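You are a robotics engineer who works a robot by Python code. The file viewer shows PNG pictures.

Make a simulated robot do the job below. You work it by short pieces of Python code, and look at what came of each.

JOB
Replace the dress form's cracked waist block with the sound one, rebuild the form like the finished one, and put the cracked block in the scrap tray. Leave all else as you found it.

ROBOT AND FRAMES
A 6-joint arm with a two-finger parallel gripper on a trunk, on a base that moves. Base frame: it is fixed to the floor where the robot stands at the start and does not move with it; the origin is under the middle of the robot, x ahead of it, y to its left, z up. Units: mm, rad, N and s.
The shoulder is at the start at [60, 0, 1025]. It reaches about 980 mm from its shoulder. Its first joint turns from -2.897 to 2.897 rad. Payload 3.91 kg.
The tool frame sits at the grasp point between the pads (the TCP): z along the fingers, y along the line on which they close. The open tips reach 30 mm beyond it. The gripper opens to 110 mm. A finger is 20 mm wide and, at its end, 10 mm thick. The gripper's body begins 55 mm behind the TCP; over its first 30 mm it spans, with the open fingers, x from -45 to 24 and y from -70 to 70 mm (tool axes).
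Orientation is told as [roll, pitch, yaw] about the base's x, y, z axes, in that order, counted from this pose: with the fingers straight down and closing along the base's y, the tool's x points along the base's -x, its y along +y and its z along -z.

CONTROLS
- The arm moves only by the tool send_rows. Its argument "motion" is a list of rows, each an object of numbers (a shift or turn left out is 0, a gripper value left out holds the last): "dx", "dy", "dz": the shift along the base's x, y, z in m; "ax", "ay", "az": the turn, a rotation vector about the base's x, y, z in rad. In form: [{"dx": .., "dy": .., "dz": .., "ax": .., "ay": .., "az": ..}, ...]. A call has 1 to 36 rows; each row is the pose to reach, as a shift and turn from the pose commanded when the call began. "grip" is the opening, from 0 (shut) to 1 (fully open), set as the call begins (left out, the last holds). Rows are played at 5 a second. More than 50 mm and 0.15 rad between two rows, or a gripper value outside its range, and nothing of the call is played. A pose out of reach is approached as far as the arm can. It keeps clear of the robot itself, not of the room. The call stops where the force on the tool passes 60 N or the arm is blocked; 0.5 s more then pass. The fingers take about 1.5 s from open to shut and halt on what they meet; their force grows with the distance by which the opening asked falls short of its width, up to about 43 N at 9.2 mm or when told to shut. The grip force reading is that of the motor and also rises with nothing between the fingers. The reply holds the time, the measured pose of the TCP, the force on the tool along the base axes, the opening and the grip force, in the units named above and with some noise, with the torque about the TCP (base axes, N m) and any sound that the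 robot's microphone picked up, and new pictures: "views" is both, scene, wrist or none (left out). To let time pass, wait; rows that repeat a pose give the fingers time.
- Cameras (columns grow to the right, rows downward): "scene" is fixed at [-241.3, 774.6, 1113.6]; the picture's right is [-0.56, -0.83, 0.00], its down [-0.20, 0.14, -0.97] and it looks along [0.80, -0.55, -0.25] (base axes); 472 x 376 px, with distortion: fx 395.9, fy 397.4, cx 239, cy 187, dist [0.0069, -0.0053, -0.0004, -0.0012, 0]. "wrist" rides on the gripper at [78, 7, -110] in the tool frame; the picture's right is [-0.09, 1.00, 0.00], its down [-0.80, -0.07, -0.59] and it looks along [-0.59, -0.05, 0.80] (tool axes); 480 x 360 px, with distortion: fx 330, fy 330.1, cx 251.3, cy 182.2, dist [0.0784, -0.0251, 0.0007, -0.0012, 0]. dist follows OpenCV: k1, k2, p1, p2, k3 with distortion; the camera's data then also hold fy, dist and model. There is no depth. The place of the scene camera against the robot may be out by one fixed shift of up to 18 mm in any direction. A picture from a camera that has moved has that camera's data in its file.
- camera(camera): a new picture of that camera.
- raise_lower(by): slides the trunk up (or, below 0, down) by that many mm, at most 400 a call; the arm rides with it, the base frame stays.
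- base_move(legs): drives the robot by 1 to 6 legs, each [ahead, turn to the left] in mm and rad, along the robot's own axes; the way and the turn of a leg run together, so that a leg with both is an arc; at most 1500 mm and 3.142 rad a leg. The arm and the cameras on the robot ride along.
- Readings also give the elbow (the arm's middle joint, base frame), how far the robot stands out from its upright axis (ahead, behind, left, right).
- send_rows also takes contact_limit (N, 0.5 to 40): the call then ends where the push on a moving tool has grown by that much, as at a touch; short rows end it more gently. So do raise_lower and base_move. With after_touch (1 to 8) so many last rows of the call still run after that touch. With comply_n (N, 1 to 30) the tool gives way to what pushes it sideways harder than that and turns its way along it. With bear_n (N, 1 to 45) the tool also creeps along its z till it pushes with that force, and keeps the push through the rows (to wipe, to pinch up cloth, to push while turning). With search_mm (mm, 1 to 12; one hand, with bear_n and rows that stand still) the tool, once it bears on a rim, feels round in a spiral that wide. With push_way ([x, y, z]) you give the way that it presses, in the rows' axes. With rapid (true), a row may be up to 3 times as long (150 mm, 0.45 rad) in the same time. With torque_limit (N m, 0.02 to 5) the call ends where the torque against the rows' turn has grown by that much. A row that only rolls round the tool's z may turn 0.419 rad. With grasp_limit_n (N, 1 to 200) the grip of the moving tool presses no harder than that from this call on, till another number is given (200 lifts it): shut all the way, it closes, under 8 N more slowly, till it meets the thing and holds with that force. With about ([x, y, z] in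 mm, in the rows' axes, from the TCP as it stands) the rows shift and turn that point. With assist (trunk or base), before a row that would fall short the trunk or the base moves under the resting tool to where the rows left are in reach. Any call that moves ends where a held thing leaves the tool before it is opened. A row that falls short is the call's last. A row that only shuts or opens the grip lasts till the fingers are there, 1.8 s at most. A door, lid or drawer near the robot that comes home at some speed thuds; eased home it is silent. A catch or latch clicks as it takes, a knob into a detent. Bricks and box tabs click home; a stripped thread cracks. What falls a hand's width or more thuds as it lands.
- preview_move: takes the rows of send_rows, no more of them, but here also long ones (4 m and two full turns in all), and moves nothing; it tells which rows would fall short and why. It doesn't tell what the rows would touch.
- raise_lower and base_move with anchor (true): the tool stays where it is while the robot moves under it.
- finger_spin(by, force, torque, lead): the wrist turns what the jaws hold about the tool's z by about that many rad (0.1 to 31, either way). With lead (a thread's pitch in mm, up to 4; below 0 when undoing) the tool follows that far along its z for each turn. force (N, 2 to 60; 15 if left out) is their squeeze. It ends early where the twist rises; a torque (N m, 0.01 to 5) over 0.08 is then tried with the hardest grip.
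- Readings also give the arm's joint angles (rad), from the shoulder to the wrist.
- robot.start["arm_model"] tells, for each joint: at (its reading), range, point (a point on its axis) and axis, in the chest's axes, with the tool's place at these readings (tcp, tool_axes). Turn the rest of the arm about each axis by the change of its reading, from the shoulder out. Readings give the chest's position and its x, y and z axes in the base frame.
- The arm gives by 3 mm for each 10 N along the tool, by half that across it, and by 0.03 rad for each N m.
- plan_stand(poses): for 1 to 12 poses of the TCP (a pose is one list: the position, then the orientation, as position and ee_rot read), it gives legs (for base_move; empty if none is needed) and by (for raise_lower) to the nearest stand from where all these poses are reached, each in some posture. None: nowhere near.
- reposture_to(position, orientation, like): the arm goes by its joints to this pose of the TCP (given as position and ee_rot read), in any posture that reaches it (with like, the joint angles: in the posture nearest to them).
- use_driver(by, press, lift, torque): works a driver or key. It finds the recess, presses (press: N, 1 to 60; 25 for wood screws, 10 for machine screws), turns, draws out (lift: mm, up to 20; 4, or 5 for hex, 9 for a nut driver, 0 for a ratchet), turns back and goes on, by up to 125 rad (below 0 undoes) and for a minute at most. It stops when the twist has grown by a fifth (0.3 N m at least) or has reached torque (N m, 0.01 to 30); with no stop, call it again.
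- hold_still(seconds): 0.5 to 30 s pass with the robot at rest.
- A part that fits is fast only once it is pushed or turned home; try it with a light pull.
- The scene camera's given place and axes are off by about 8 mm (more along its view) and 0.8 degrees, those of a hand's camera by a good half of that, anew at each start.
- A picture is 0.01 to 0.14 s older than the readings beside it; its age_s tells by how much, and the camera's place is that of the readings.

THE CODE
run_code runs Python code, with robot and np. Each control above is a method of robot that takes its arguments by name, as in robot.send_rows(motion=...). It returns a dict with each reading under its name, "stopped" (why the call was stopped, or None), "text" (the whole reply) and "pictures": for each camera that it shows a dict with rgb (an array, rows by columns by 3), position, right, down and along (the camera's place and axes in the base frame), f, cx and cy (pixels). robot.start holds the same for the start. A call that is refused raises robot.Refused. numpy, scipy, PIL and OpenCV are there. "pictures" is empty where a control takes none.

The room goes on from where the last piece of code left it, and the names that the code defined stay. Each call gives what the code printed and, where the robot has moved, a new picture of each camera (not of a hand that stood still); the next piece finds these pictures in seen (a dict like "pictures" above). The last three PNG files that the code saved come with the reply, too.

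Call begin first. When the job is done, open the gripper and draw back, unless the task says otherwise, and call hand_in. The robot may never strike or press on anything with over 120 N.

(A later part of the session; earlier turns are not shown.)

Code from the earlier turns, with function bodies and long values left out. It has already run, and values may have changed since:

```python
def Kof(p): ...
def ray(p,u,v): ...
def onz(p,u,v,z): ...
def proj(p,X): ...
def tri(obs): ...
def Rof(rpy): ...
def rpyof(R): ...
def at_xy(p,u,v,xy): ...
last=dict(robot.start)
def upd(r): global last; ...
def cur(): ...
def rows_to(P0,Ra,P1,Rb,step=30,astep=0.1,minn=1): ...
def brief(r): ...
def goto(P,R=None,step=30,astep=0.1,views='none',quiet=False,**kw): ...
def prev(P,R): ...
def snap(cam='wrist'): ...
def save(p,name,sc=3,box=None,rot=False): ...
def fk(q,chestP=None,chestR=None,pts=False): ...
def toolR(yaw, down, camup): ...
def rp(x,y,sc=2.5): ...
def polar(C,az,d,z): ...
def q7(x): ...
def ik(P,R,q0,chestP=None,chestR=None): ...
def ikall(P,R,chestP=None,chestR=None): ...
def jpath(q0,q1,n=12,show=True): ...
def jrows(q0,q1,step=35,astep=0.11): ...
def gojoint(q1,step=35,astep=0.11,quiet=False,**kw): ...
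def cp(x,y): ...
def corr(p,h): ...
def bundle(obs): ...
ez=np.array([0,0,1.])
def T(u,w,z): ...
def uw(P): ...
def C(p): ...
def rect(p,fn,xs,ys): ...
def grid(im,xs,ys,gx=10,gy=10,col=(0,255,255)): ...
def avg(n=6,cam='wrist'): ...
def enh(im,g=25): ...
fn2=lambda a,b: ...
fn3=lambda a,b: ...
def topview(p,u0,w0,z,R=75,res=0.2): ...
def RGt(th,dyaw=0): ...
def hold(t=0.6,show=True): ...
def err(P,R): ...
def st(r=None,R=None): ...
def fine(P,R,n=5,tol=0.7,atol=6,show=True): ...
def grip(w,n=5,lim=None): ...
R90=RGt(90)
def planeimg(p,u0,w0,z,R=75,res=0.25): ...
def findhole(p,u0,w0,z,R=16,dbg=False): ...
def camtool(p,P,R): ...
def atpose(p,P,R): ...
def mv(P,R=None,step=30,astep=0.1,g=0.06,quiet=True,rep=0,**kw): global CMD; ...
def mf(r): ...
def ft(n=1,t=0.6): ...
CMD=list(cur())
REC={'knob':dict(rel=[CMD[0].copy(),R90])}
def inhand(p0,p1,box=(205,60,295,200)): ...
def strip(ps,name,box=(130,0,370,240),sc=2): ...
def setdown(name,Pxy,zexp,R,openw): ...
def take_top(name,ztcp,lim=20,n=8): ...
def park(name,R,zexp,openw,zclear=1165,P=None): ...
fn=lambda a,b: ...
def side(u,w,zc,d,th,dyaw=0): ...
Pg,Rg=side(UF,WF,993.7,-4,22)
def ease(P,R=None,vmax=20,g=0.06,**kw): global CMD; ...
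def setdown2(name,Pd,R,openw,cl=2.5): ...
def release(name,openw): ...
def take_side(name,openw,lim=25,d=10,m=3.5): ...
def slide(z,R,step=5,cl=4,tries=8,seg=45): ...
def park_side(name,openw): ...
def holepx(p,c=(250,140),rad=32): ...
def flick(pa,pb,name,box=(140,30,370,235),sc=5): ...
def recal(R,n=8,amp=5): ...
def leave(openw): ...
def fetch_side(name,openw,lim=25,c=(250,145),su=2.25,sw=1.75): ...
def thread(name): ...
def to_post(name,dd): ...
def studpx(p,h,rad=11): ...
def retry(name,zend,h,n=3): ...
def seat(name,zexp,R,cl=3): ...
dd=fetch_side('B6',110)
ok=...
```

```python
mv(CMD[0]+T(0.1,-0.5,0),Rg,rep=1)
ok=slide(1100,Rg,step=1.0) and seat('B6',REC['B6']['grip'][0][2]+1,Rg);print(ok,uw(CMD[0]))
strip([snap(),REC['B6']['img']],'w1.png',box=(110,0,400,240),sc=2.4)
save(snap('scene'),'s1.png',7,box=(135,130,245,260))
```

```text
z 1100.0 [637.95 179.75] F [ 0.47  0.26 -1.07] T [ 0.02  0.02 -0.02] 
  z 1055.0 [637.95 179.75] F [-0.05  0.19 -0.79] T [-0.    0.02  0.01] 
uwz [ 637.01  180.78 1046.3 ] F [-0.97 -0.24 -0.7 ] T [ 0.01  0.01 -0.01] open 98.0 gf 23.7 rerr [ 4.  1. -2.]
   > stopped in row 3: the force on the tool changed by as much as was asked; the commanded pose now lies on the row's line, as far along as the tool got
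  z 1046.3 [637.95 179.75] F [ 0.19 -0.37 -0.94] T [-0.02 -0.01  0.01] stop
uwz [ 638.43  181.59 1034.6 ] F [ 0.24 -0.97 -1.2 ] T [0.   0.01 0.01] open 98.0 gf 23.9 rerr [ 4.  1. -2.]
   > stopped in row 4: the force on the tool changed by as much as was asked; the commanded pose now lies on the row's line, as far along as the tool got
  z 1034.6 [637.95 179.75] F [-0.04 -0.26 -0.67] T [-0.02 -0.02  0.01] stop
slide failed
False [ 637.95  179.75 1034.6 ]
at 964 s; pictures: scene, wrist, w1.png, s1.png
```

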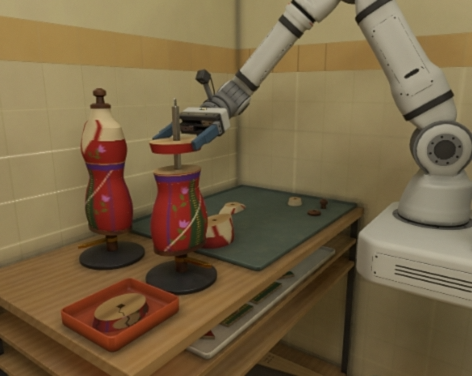

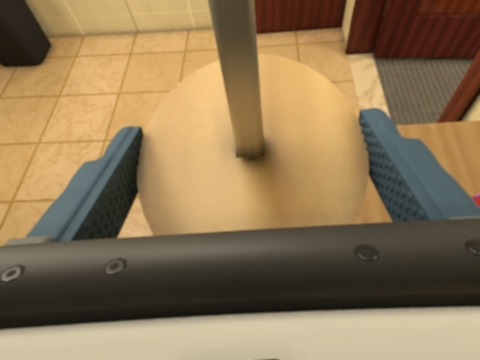

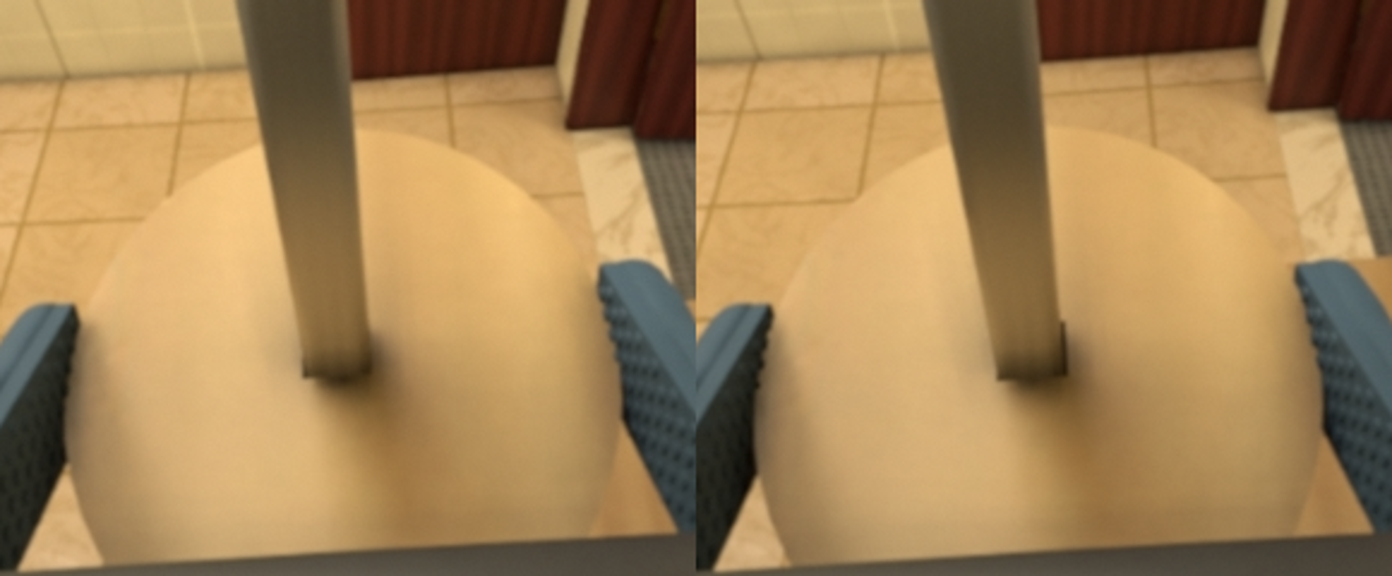

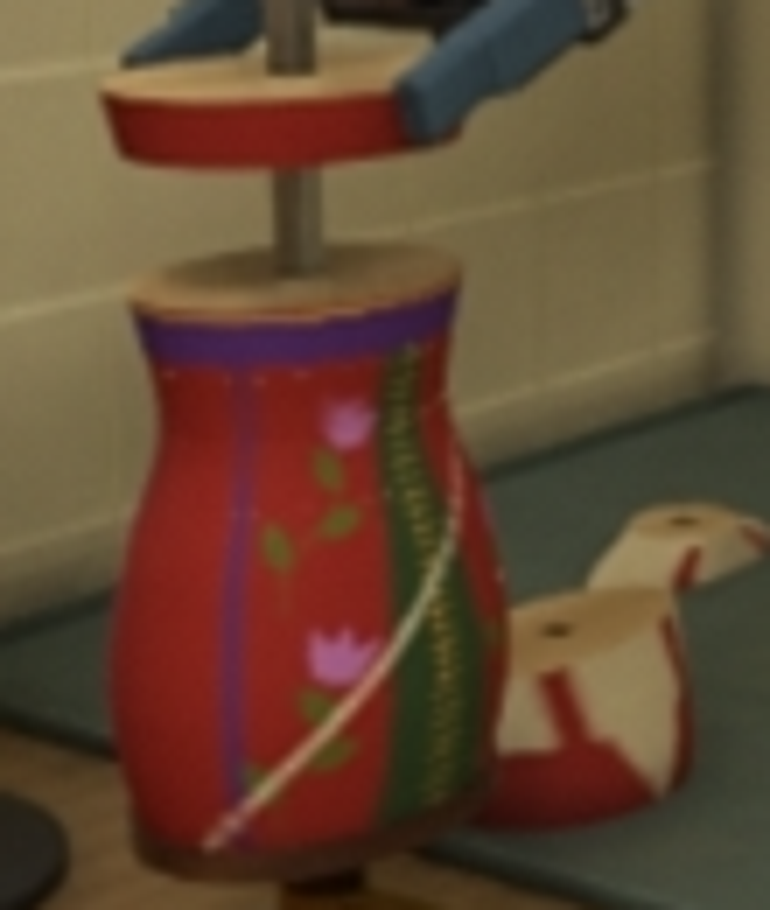

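```python
mv(CMD[0]+T(0.1,-0.3,0),Rg,rep=1)
ok=slide(1000,Rg,step=3,cl=6) and seat('B6',REC['B6']['grip'][0][2]+1,Rg);print(ok,uw(CMD[0]))
strip([snap(),REC['B6']['img']],'w1.png',box=(110,0,400,240),sc=2.4)
save(snap('scene'),'s1.png',7,box=(135,130,245,260))
```

```text
z 1000.0 [638.05 179.45] F [-0.19  0.11 -0.63] T [0.02 0.   0.01] 
  z 999.3 [638.05 179.45] F [-0.07  0.31 -1.06] T [-0.03 -0.01  0.01] 
uwz [637.95 180.71 995.2 ] F [ 0.93 -1.15 -0.8 ] T [-0.02  0.01 -0.01] open 98.0 gf 23.5 rerr [ 4. -0. -2.]
   > stopped in row 9: the force on the tool changed by as much as was asked; the commanded pose now lies on the row's line, as far along as the tool got
seat [638.05 179.45 995.2 ] exp 994.2734341672564 F [ 0.16 -0.92 -0.75] [-0.01 -0.04 -0.02] True
uwz [637.32 179.45 994.6 ] F [0.26 0.11 1.5 ] T [ 0.04 -0.01 -0.01] open 98.0 gf 23.3 rerr [ 7. -0. -1.]
   > stopped in row 8: the force on the tool changed by as much as was asked; the commanded pose now lies on the row's line, as far along as the tool got
seat [638.07 179.3  994.6 ] exp 994.2734341672564 F [0.06 0.73 1.13] [ 0.06 -0.04  0.03] True
True [638.07 179.3  994.6 ]
at 975 s; pictures: scene, wrist, w1.png, s1.png
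```

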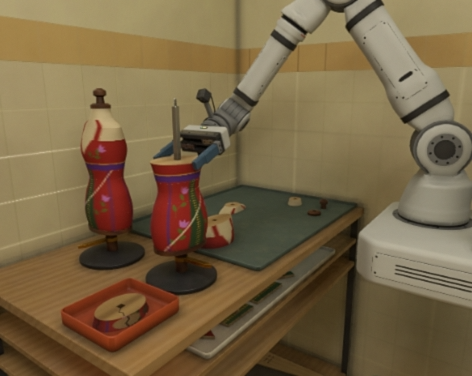

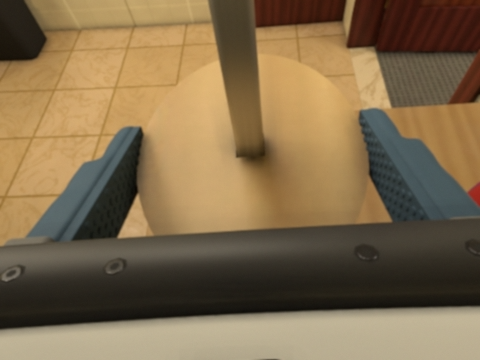

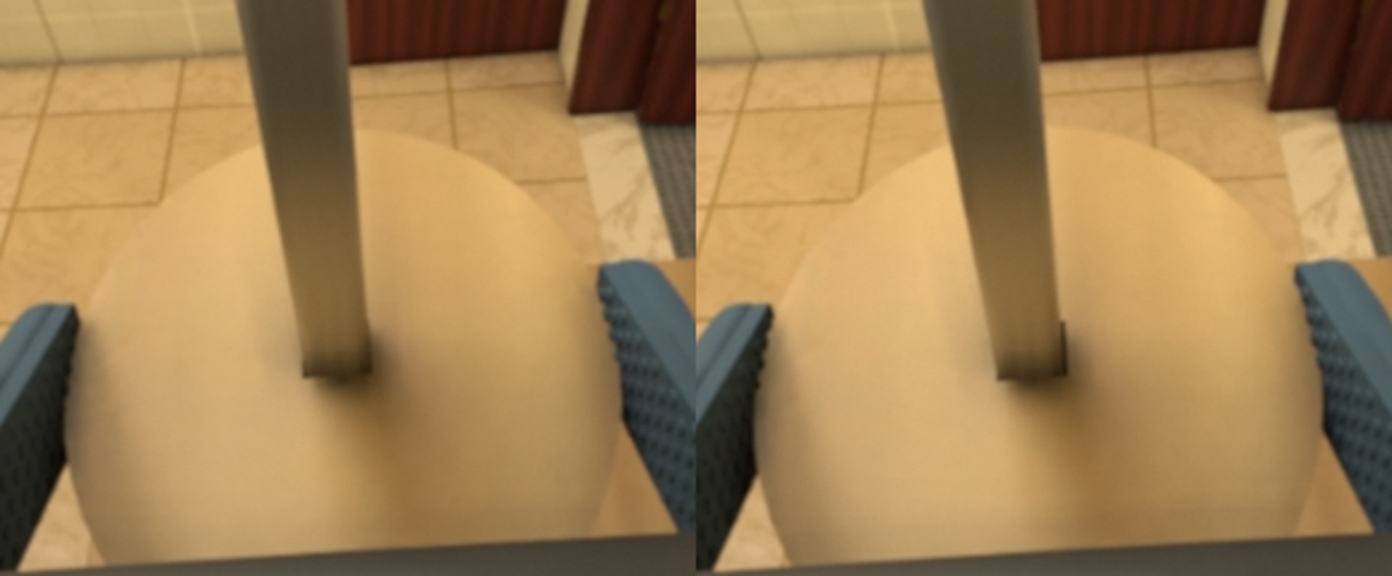

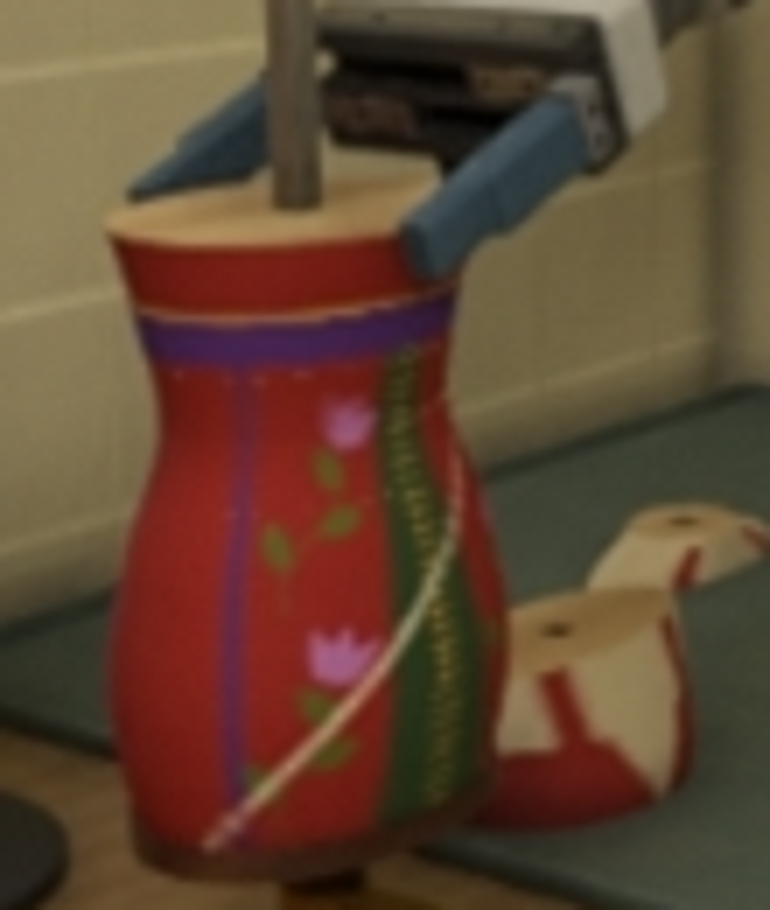

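```python
leave(110)
CMD[0]=CMD[0]+T(-0.55,0.9,0)
Pr=REC['ST']['rel'][0].copy()
mv(Pr+T(0,-80,130),Rg)
mv(Pr+T(0,-80,15),Rg,step=20)
recal(Rg,8)
mv(Pr+T(0,-40,2),Rg,step=8,contact_limit=2.5)
mv(Pr+T(0,-3,0.3),Rg,step=3,contact_limit=2,quiet=False)
cS=(240,46)
p=snap();print('now',holepx(p,cS),'open ref',holepx(REC['ST']['img_open'],cS),'held ref',holepx(REC['ST']['img_rel'],cS))
flick(REC['ST']['img_open'],p,'w2.png',box=(110,0,400,235),sc=4)
```

```text
offset [-0.59  0.84 -0.44] sd [0.71 0.55 0.61] rerr [6. 1. 0.]
uwz [706.19 -49.78 747.3 ] F [-0.26 -0.11 -0.4 ] T [-0.03  0.   -0.04] open 109.7 gf 0.0 rerr [6. 1. 0.]
now [240.84  40.84  28.18] open ref [238.35  45.22  28.69] held ref [240.11  45.8   28.65]
at 994 s; pictures: scene, wrist, w2.png
```

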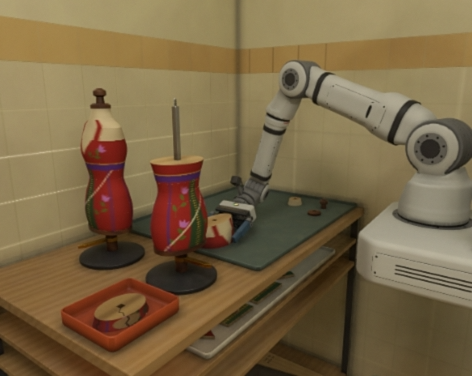

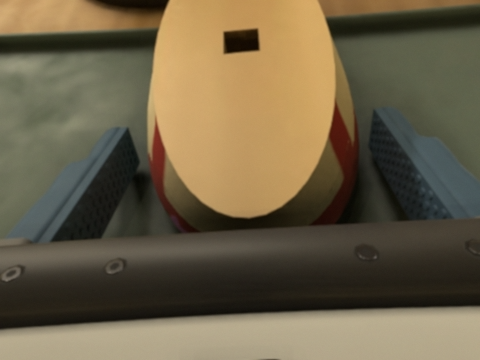

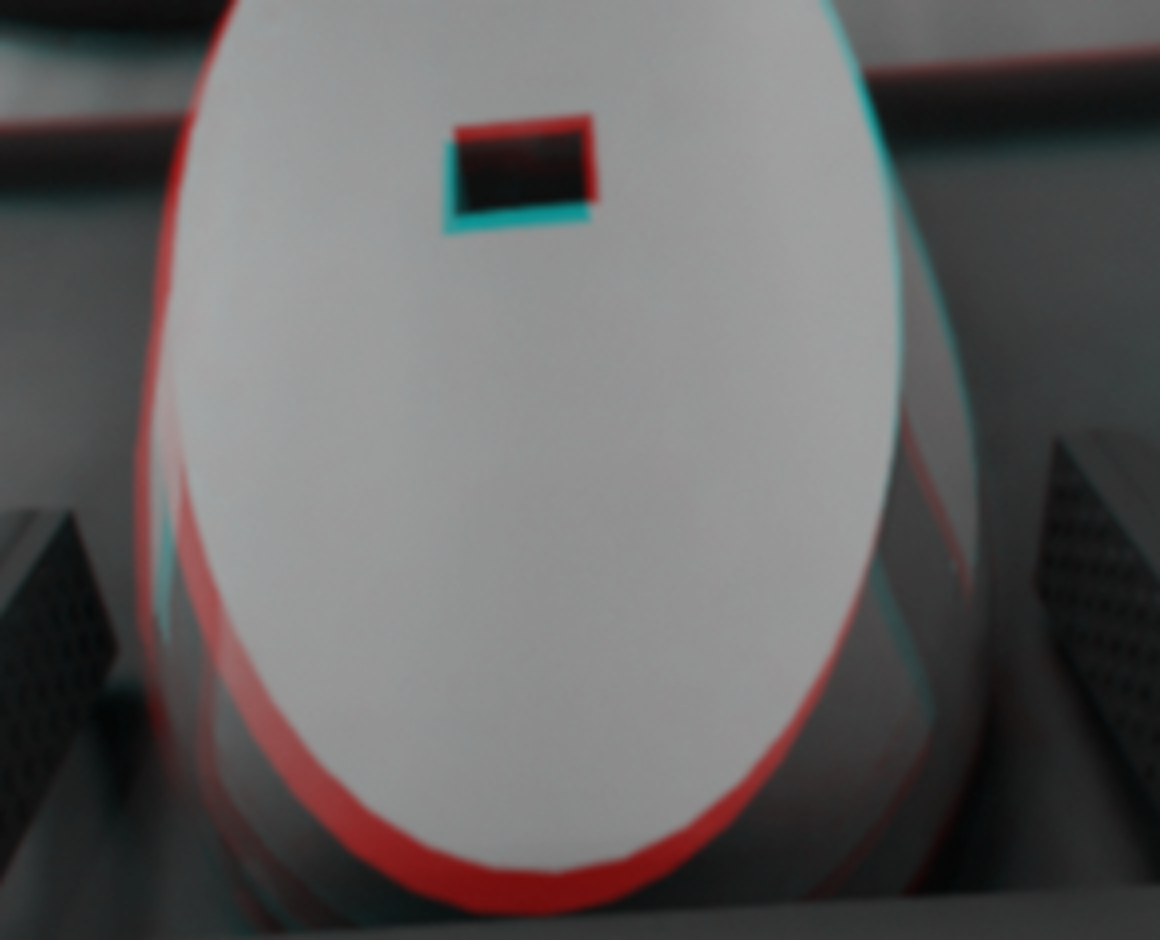

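```python
def nearend(p,x0=232,x1=258):
    g=p['rgb'][195:236,x0:x1,0].astype(float)
    out=[]
    for c in g.T:
        th=(c[:8].mean()+c.min())/2;i=np.argmax(c<th);out.append(195+i-1+(c[i-1]-th)/(c[i-1]-c[i]))
    return np.sort(out)[-8:].mean()
print('refs',nearend(REC['ST']['img']),nearend(REC['ST']['img_rel']),nearend(REC['ST']['img_open']),nearend(p))
mv(CMD[0]+T(0.25,2.6,0),Rg,step=0.7,contact_limit=2,quiet=False)
p=snap();print('now',holepx(p,cS),nearend(p))
grip(0,8,35)
mv(CMD[0]+12*ez,Rg,step=1.5,contact_limit=7,quiet=False)
p=snap();print('held',holepx(p,cS),nearend(p),ft())
flick(REC['ST']['img_rel'],p,'w2.png',box=(110,0,400,235),sc=4)
```

```text
refs 228.51797816959413 227.32407920580087 227.33646341060972 217.29136839050523
uwz [706.06 -48.53 746.1 ] F [ 1.11 -0.46  0.6 ] T [-0.01  0.02  0.01] open 109.7 gf 0.0 rerr [5. 0. 1.]
now [240.49  43.29  28.64] 224.38359884547373
uwz [706.8  -47.54 747.5 ] F [-0.7  0.4  1.2] T [ 0.03 -0.   -0.03] open 97.4 gf 34.1
   > mean force: [-0.48, -0.08, 0.98]
uwz [706.   -48.94 759.3 ] F [ 0.35 -0.47 -3.3 ] T [-0.1  -0.01 -0.02] open 97.4 gf 33.8 rerr [1. 1. 0.]
held [239.3   45.31  28.39] 225.84613780292628 (array([ 0.29,  0.08, -2.55]), array([-0.12, -0.03,  0.  ]))
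at 1000 s; pictures: scene, wrist, w2.png
```

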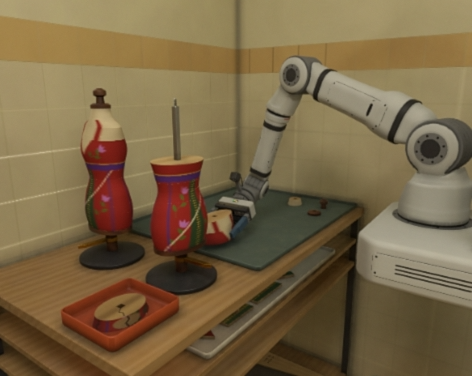

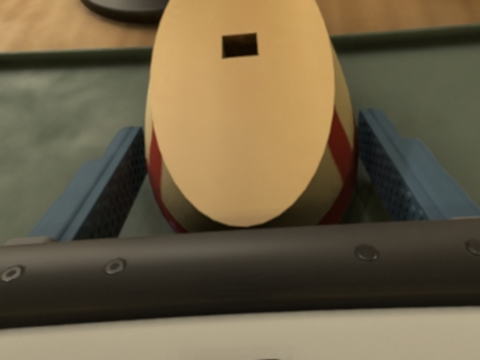

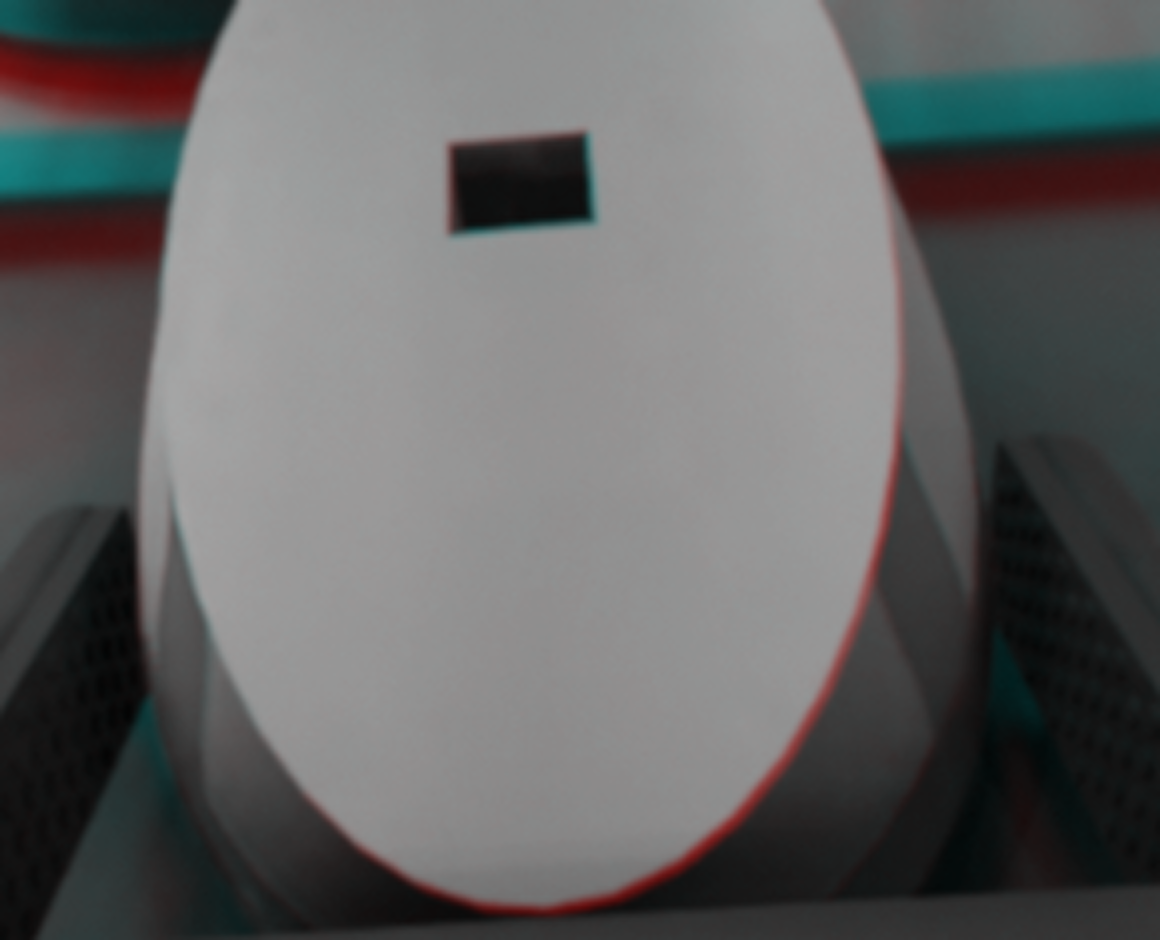

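```python
pST=p
ease(np.r_[CMD[0][:2],1160],vmax=20)
Pf=T(637.4,168.4,1158)
ease(Pf,vmax=15)
recal(Rg,10,amp=4)
mv(Pf,Rg,quiet=False)
p=snap();print('held',holepx(p,cS),nearend(p))
r=mv(np.r_[Pf[:2],1128],Rg,step=2,contact_limit=2.5,quiet=False)
if not r['stopped']: r=mv(np.r_[Pf[:2],1110],Rg,step=0.5,contact_limit=3,quiet=False)
p=snap();print('held',holepx(p,cS),nearend(p),ft())
save(snap('scene'),'s1.png',8,box=(130,50,250,150))
```

```text
offset [ 0.6  -0.5   0.02] sd [0.73 0.89 0.59] rerr [1. 2. 0.]
uwz [ 637.28  168.74 1157.3 ] F [-0.13 -0.05 -2.8 ] T [-0.06  0.02 -0.01] open 97.4 gf 34.0 rerr [-1.  2.  0.]
held [239.36  45.03  28.28] 224.93205189812227
uwz [ 637.84  169.05 1128.3 ] F [-0.56 -0.31 -2.5 ] T [-0.12  0.01 -0.03] open 97.4 gf 33.6 rerr [1. 2. 0.]
uwz [ 637.81  168.19 1114.4 ] F [-0.24 -1.09 -3.7 ] T [-0.09  0.04  0.01] open 97.4 gf 34.1 rerr [-1.  2.  0.]
   > stopped in row 27: the force on the tool changed by as much as was asked; the commanded pose now lies on the row's line, as far along as the tool got
held [239.36  44.9   28.23] 224.53931387663698 (array([-0.38, -0.65, -2.7 ]), array([-0.1 ,  0.01,  0.  ]))
at 1029 s; pictures: scene, wrist, s1.png
```

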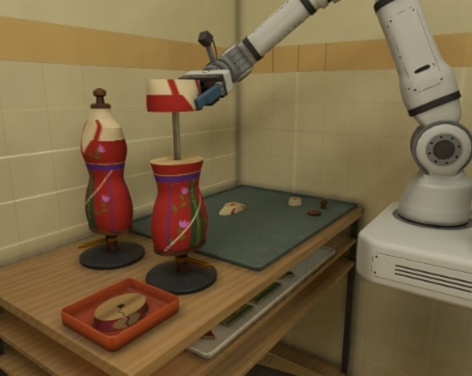

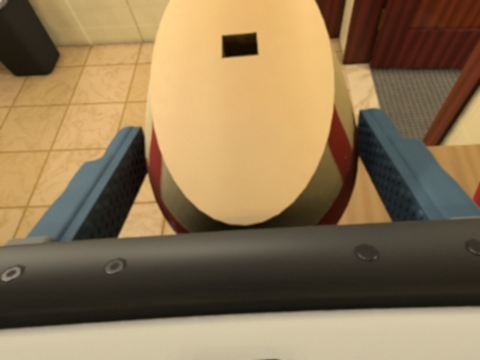

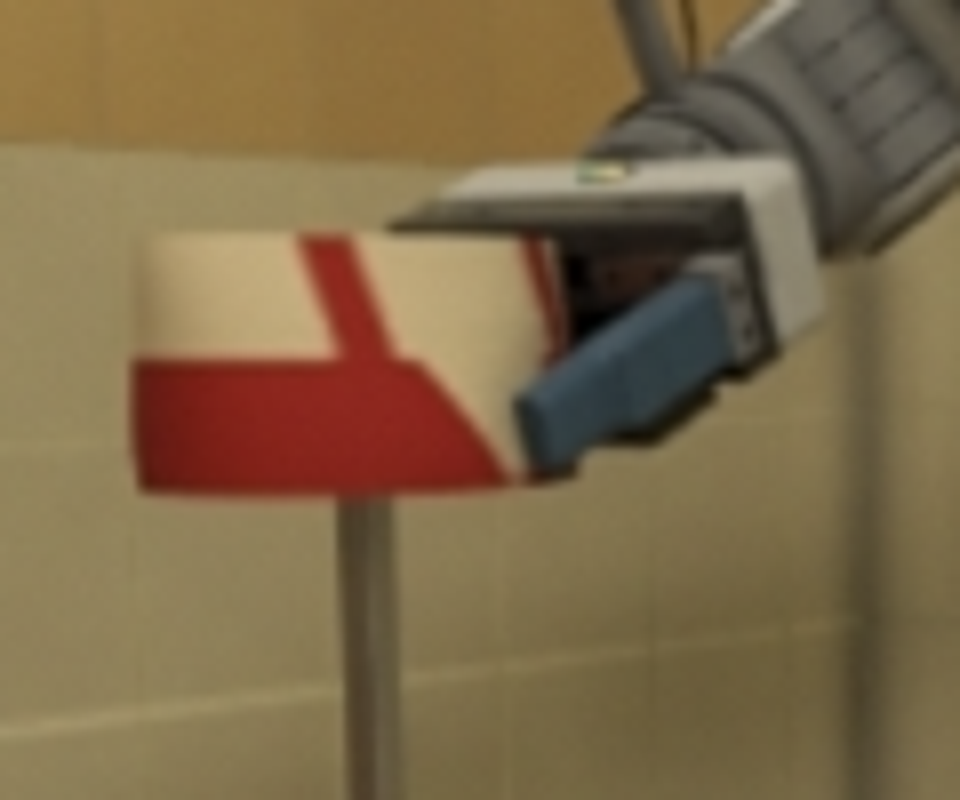

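```python
mv(CMD[0]+T(-0.1,-0.2,0),Rg,rep=1)
for z in (1104,1100,1096,1092,1084,1080,1076):
    for k in range(3):
        r=mv(np.r_[CMD[0][:2],z],Rg,step=0.7,contact_limit=4.5)
        F,Tq=ft(1,0.5);p=snap();h=holepx(p,cS);ne=nearend(p)
        print(z,uw(CMD[0]),F,h,round(ne,1),bool(r['stopped']))
        lat=F[:2].copy();lat[np.abs(lat)<0.7]=0
        if np.any(lat): mv(CMD[0]+T(*np.clip(lat/6,-0.4,0.4),0),Rg)
        if not r['stopped']: break
    if r['stopped'] or abs(ne-224.7)>5 or (z>1083 and abs(h[1]-45)>2.5): break
save(p,'w1.png',3,box=(110,0,400,235))
save(snap('scene'),'s1.png',8,box=(130,60,250,160))
```

```text
1104 [ 637.3  168.2 1104. ] [-0.28 -0.21 -2.48] [239.37  44.82  28.23] 224.3 False
1100 [ 637.3  168.2 1100. ] [ 0.3  -0.09 -2.39] [239.38  44.8   28.25] 224.3 False
1096 [ 637.3  168.2 1096. ] [ 0.88 -0.16 -2.19] [239.38  44.79  28.23] 224.2 False
1092 [ 637.45  168.2  1092.  ] [-0.17 -0.01 -2.4 ] [239.38  44.76  28.27] 224.1 False
1084 [ 637.45  168.2  1084.  ] [-1.01 -0.61 -2.43] [239.39  44.73  28.23] 224.1 False
1080 [ 637.28  168.2  1080.  ] [ 0.11 -0.47 -2.61] [239.28  44.77  28.21] 224.1 False
1076 [ 637.28  168.2  1076.  ] [ 0.11  0.02 -2.43] [246.37  44.52  21.84] 224.1 False
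at 1047 s; pictures: scene, wrist, w1.png, s1.png
```

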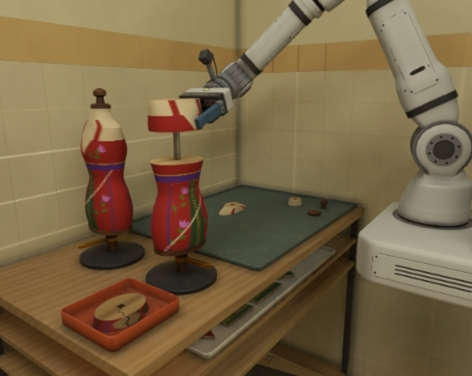

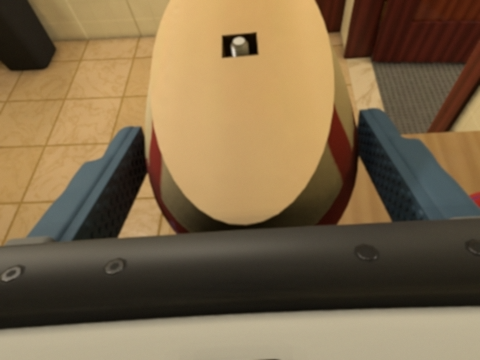

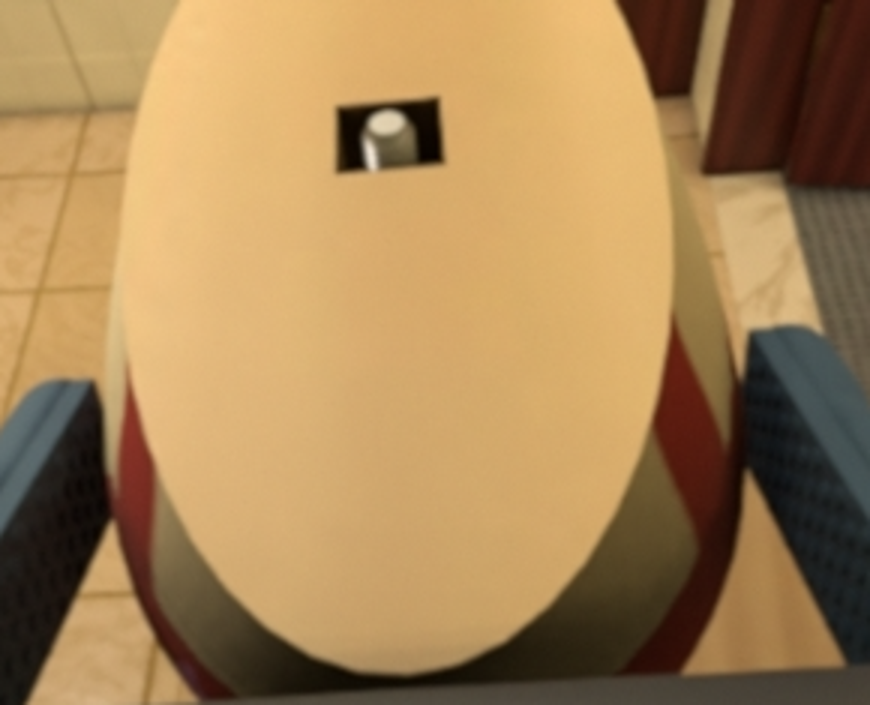

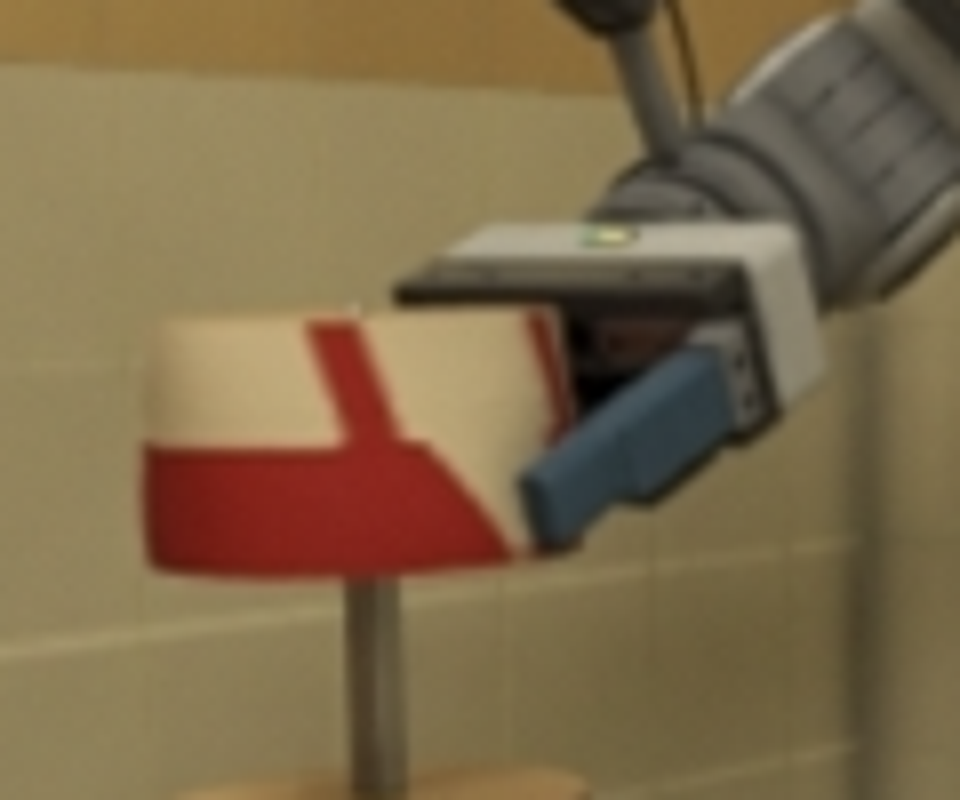

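```python
ok=slide(1060,Rg,step=1,cl=5) and slide(1020,Rg,step=3,cl=6) and seat('ST',1013.0,Rg,cl=4);print(ok,uw(CMD[0]))
strip([snap(),REC['ST']['img']],'w1.png',box=(110,0,400,240),sc=2.4)
save(snap('scene'),'s1.png',7,box=(130,90,245,260))
```

```text
z 1060.0 [637.28 168.2 ] F [-0.14 -0.08 -2.31] T [-0.08  0.01  0.04] 
  z 1020.0 [637.28 168.2 ] F [ 1.52  0.12 -1.81] T [-0.07 -0.04 -0.03] 
  z 1018.0 [637.53 168.2 ] F [-0.45 -0.46 -2.77] T [-0.06 -0.03  0.02] 
uwz [ 637.09  168.28 1013.7 ] F [-0.75 -0.23 -1.4 ] T [-0.02  0.01 -0.01] open 97.4 gf 33.7 rerr [1. 1. 0.]
   > stopped in row 14: the force on the tool changed by as much as was asked; the commanded pose now lies on the row's line, as far along as the tool got
seat [ 637.53  168.2  1013.7 ] exp 1013.0 F [-0.02 -0.63 -2.15] [-0.04 -0.    0.01] True
uwz [ 637.31  168.29 1013.6 ] F [-0.59 -0.62 -2.2 ] T [-0.03  0.    0.  ] open 97.4 gf 33.4 rerr [1. 1. 0.]
   > stopped in row 5: the force on the tool changed by as much as was asked; the commanded pose now lies on the row's line, as far along as the tool got
seat [ 637.53  168.09 1013.6 ] exp 1013.0 F [ 0.33 -0.05 -0.86] [ 0.03 -0.06 -0.05] True
True [ 637.53  168.09 1013.6 ]
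at 1062 s; pictures: scene, wrist, w1.png, s1.png
```

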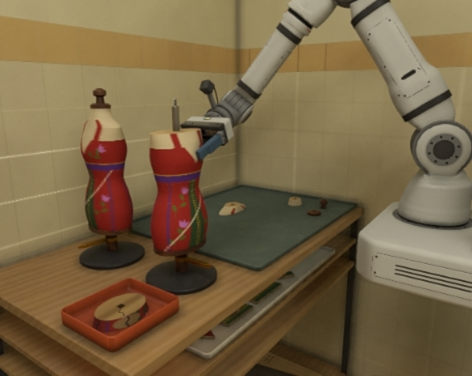

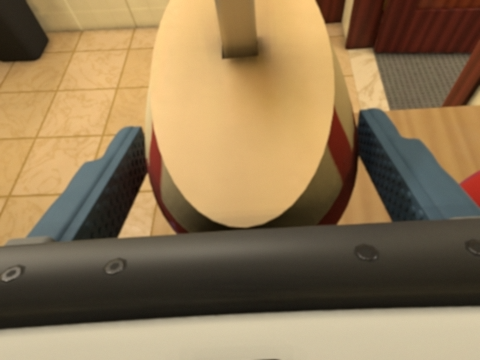

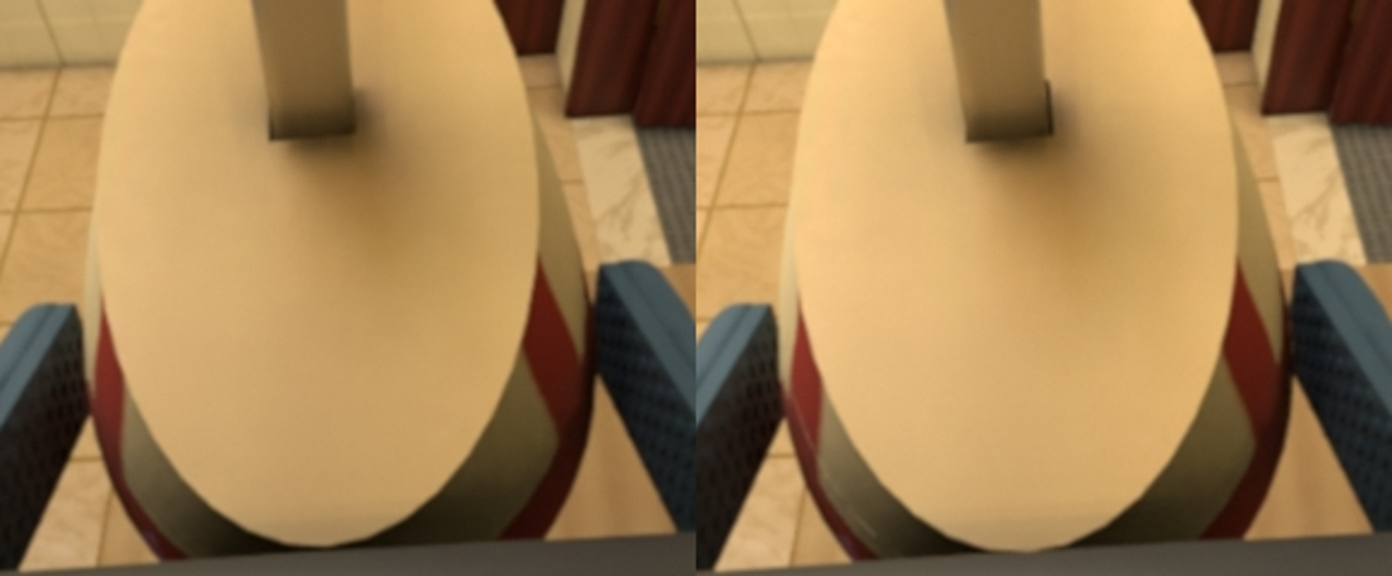

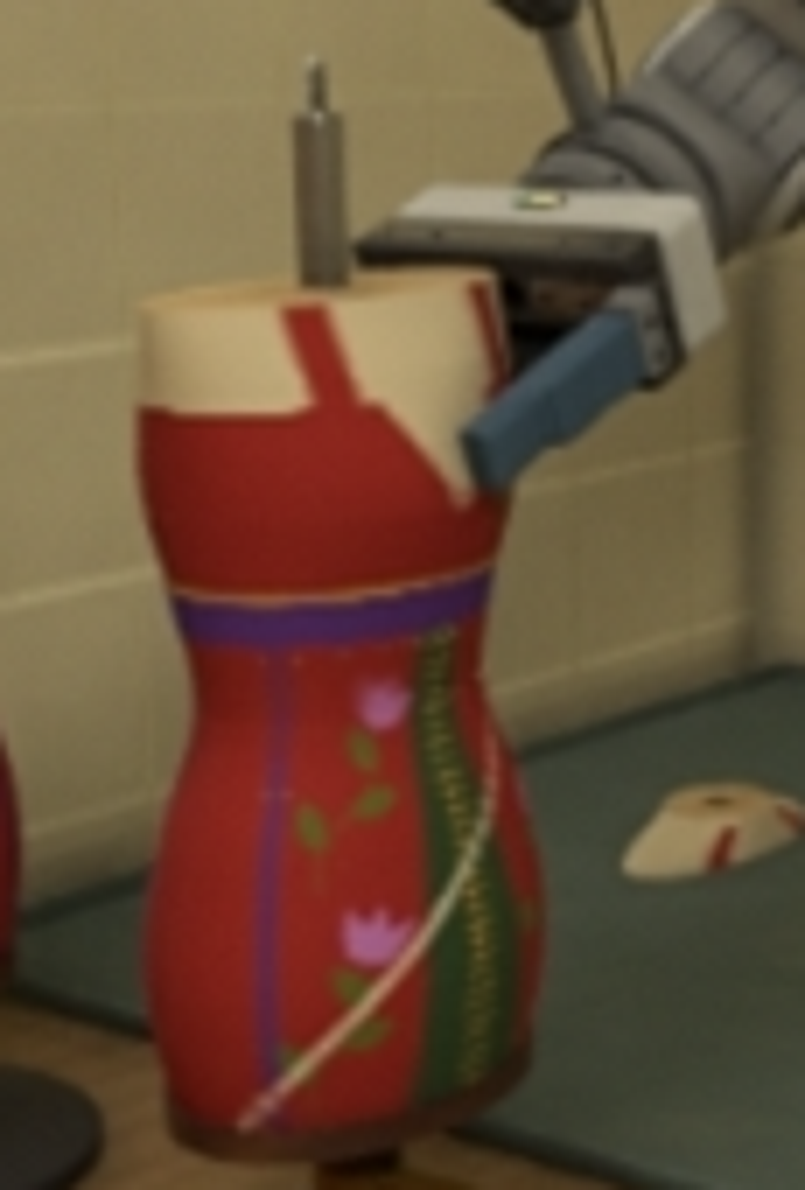

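```python
leave(110)
mv(T(700,-100,1000),Rg)
def fetch_top(name,openw,lim=20,c=(250,150)):
    Pr=REC[name]['rel'][0]
    upd(robot.send_rows(motion=[dict(dx=0)]*2,grip=openw/110))
    mv(Pr+120*ez,R90)
    mv(Pr+40*ez,R90,step=20)
    recal(R90,6)
    r=mv(Pr,R90,step=5,contact_limit=3)
    if r['stopped']: return None
    ref=holepx(REC[name]['img_rel'],c)
    h=holepx(snap(),c);print('open',h,'ref',ref,uw(last['position']),uw(Pr))
    d=T((h[0]-ref[0])/2.3,-(h[1]-ref[1])/2.0,0)
    if np.linalg.norm(d)>4: return None
    if np.linalg.norm(d)>0.8:
        mv(CMD[0]+d,R90,rep=1);h=holepx(snap(),c);print('open2',h)
    grip(0,8,lim)
    mv(CMD[0]+8*ez,R90,step=1.5,contact_limit=5)
    h0=holepx(snap(),c);hold(1.5,False)
    p=snap();h=holepx(p,c);print('held',h0,h,'open',last['opening'],'ref',REC[name].get('w'))
    flick(REC[name]['img_rel'],p,'w2.png',box=(130,0,380,235),sc=3.5)
    return T(-(h[0]-ref[0])/2.3,(h[1]-ref[1])/2.0,0)
dd=fetch_top('B2',85);print(None if dd is None else uw(dd))
```

```text
offset [-0.61  0.39 -0.7 ] sd [0.44 1.47 0.24] rerr [ 3. -2. -0.]
open [248.27 149.81  26.85] ref [249.62 151.98  26.84] [ 830.6  -290.32  757.8 ] [ 830.01 -290.    757.4 ]
open2 [249.79 151.28  26.67]
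uwz [ 829.8  -288.36  758.  ] F [ 0.4 -0.6 -0.5] T [-0.04 -0.05  0.  ] open 58.0 gf 21.0
   > mean force: [0.11, -0.01, 0.17]
held [249.73 152.34  26.67] [249.77 152.37  26.64] open 58.0 ref 58.7
[-0.06  0.19  0.  ]
at 1088 s; pictures: scene, wrist, w2.png
```

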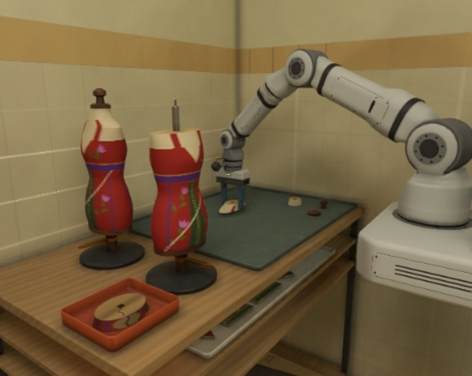

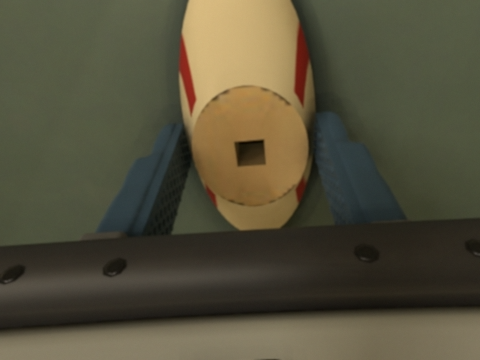

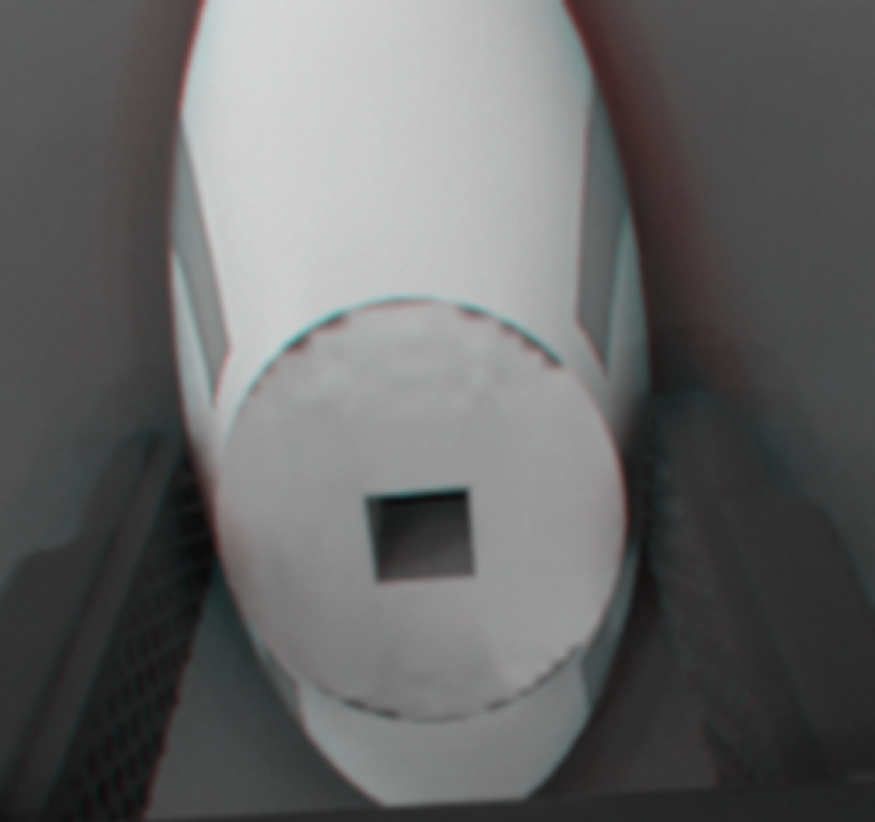

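```python
def thread_top(name,uwt,zs):
    ease(np.r_[CMD[0][:2],1165],vmax=30)
    Pf=T(uwt[0],uwt[1],1163)
    ease(Pf+2*ez,vmax=25)
    recal(R90,8,amp=4)
    mv(Pf,R90,quiet=False)
    p0=snap();print(holepx(p0,(250,150)))
    r=mv(np.r_[Pf[:2],zs+5],R90,step=2.5,contact_limit=2.5)
    p1=snap()
    if not r['stopped']: r=mv(np.r_[Pf[:2],zs-11],R90,step=0.6,contact_limit=3)
    print('thread',uw(CMD[0]),ft())
    strip([p0,p1,snap()],'w1.png',box=(200,100,300,200),sc=4.5)
    return not r['stopped']
ok=thread_top('B2',(637.2,197.3),1134);print(ok)
```

```text
offset [ 0.16 -0.32 -0.17] sd [0.45 0.67 0.62] rerr [ 1. -0. -0.]
uwz [ 637.43  197.08 1162.6 ] F [-0.29  0.34 -0.2 ] T [-0.02  0.01  0.02] open 58.0 gf 20.0 rerr [ 1. -0. -0.]
[249.59 153.4   25.26]
thread [ 637.2  197.3 1123. ] (array([-0.8 ,  2.05, -0.61]), array([ 0.04,  0.03, -0.01]))
True
at 1114 s; pictures: scene, wrist, w1.png
```

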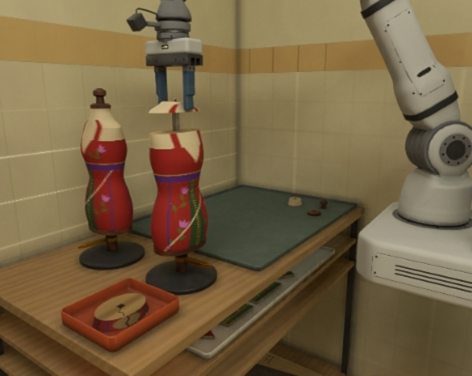

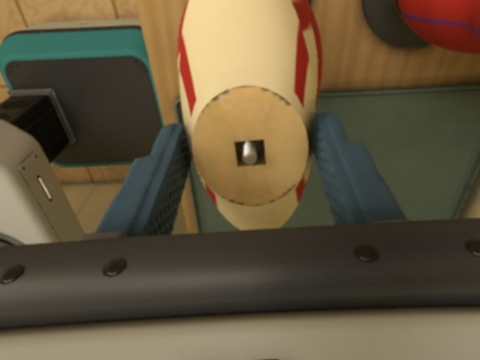

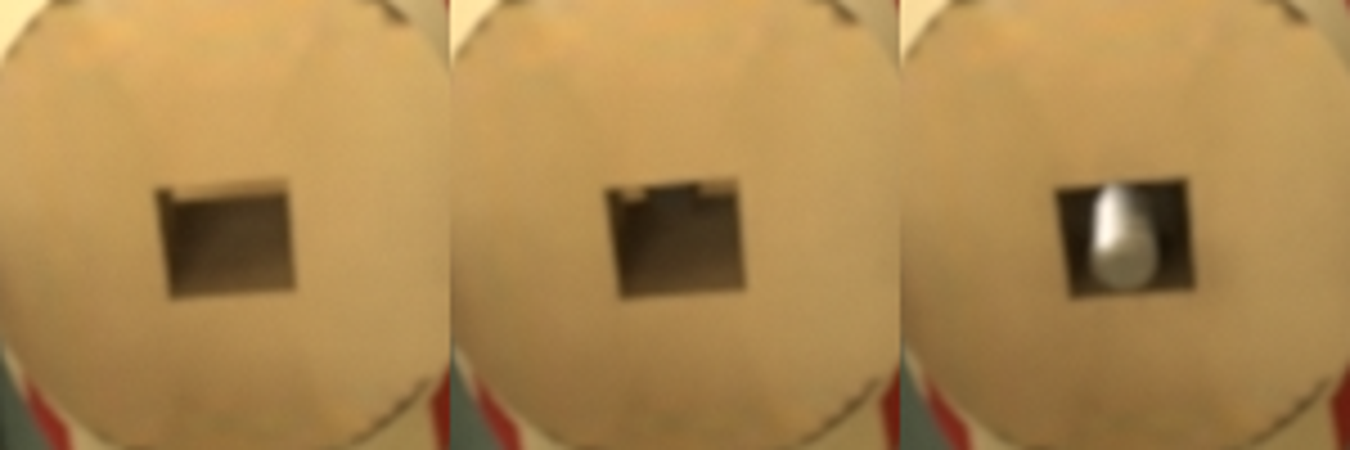

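```python
mv(CMD[0]+T(-0.15,0.45,0),R90,rep=1)
ok=seat('B2',1084,R90);print(ok,uw(CMD[0]))
save(snap('scene'),'s1.png',9,box=(135,80,225,170))
def leave_top(openw):
    w=last['opening']
    upd(robot.send_rows(motion=[dict(dx=0)]*3,grip=min(1,(w+5)/110)))
    upd(robot.send_rows(motion=[dict(dx=0)]*3,grip=min(1,openw/110)))
    mv(np.r_[CMD[0][:2],1165],R90,step=12,contact_limit=4)
    mv(T(640,-100,1165),R90)
if ok:
    leave_top(80)
    dd=fetch_top('B1',70);print(None if dd is None else uw(dd))
```

```text
z 1089.0 [637.05 197.75] F [-0.27 -0.06 -0.5 ] T [ 0.   -0.02  0.01] 
uwz [ 637.72  198.04 1082.9 ] F [-0.31  0.56  1.  ] T [ 0.04 -0.01  0.01] open 58.0 gf 19.8 rerr [ 1. -2. -0.]
   > stopped in row 17: the force on the tool changed by as much as was asked; the commanded pose now lies on the row's line, as far along as the tool got
seat [ 637.05  197.75 1082.9 ] exp 1084 F [-0.34  0.04  1.08] [ 0.02 -0.01  0.02] True
True [ 637.05  197.75 1082.9 ]
offset [0.36 0.88 0.57] sd [0.8  0.67 1.12] rerr [ 3. -2. -0.]
open [249.67 151.53  26.76] ref [249.53 151.59  26.63] [ 680.82 -479.69  758.5 ] [ 679.98 -480.03  758.79]
uwz [ 680.04 -480.01  757.1 ] F [ 0.64 -0.81  0.2 ] T [-0.01 -0.01  0.  ] open 47.1 gf 18.6
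   > mean force: [-0.05, -0.01, 0.03]
held [249.57 151.79  26.62] [249.61 151.82  26.66] open 47.1 ref 47.0
[-0.03  0.11  0.  ]
at 1148 s; pictures: scene, wrist, s1.png, w2.png
```

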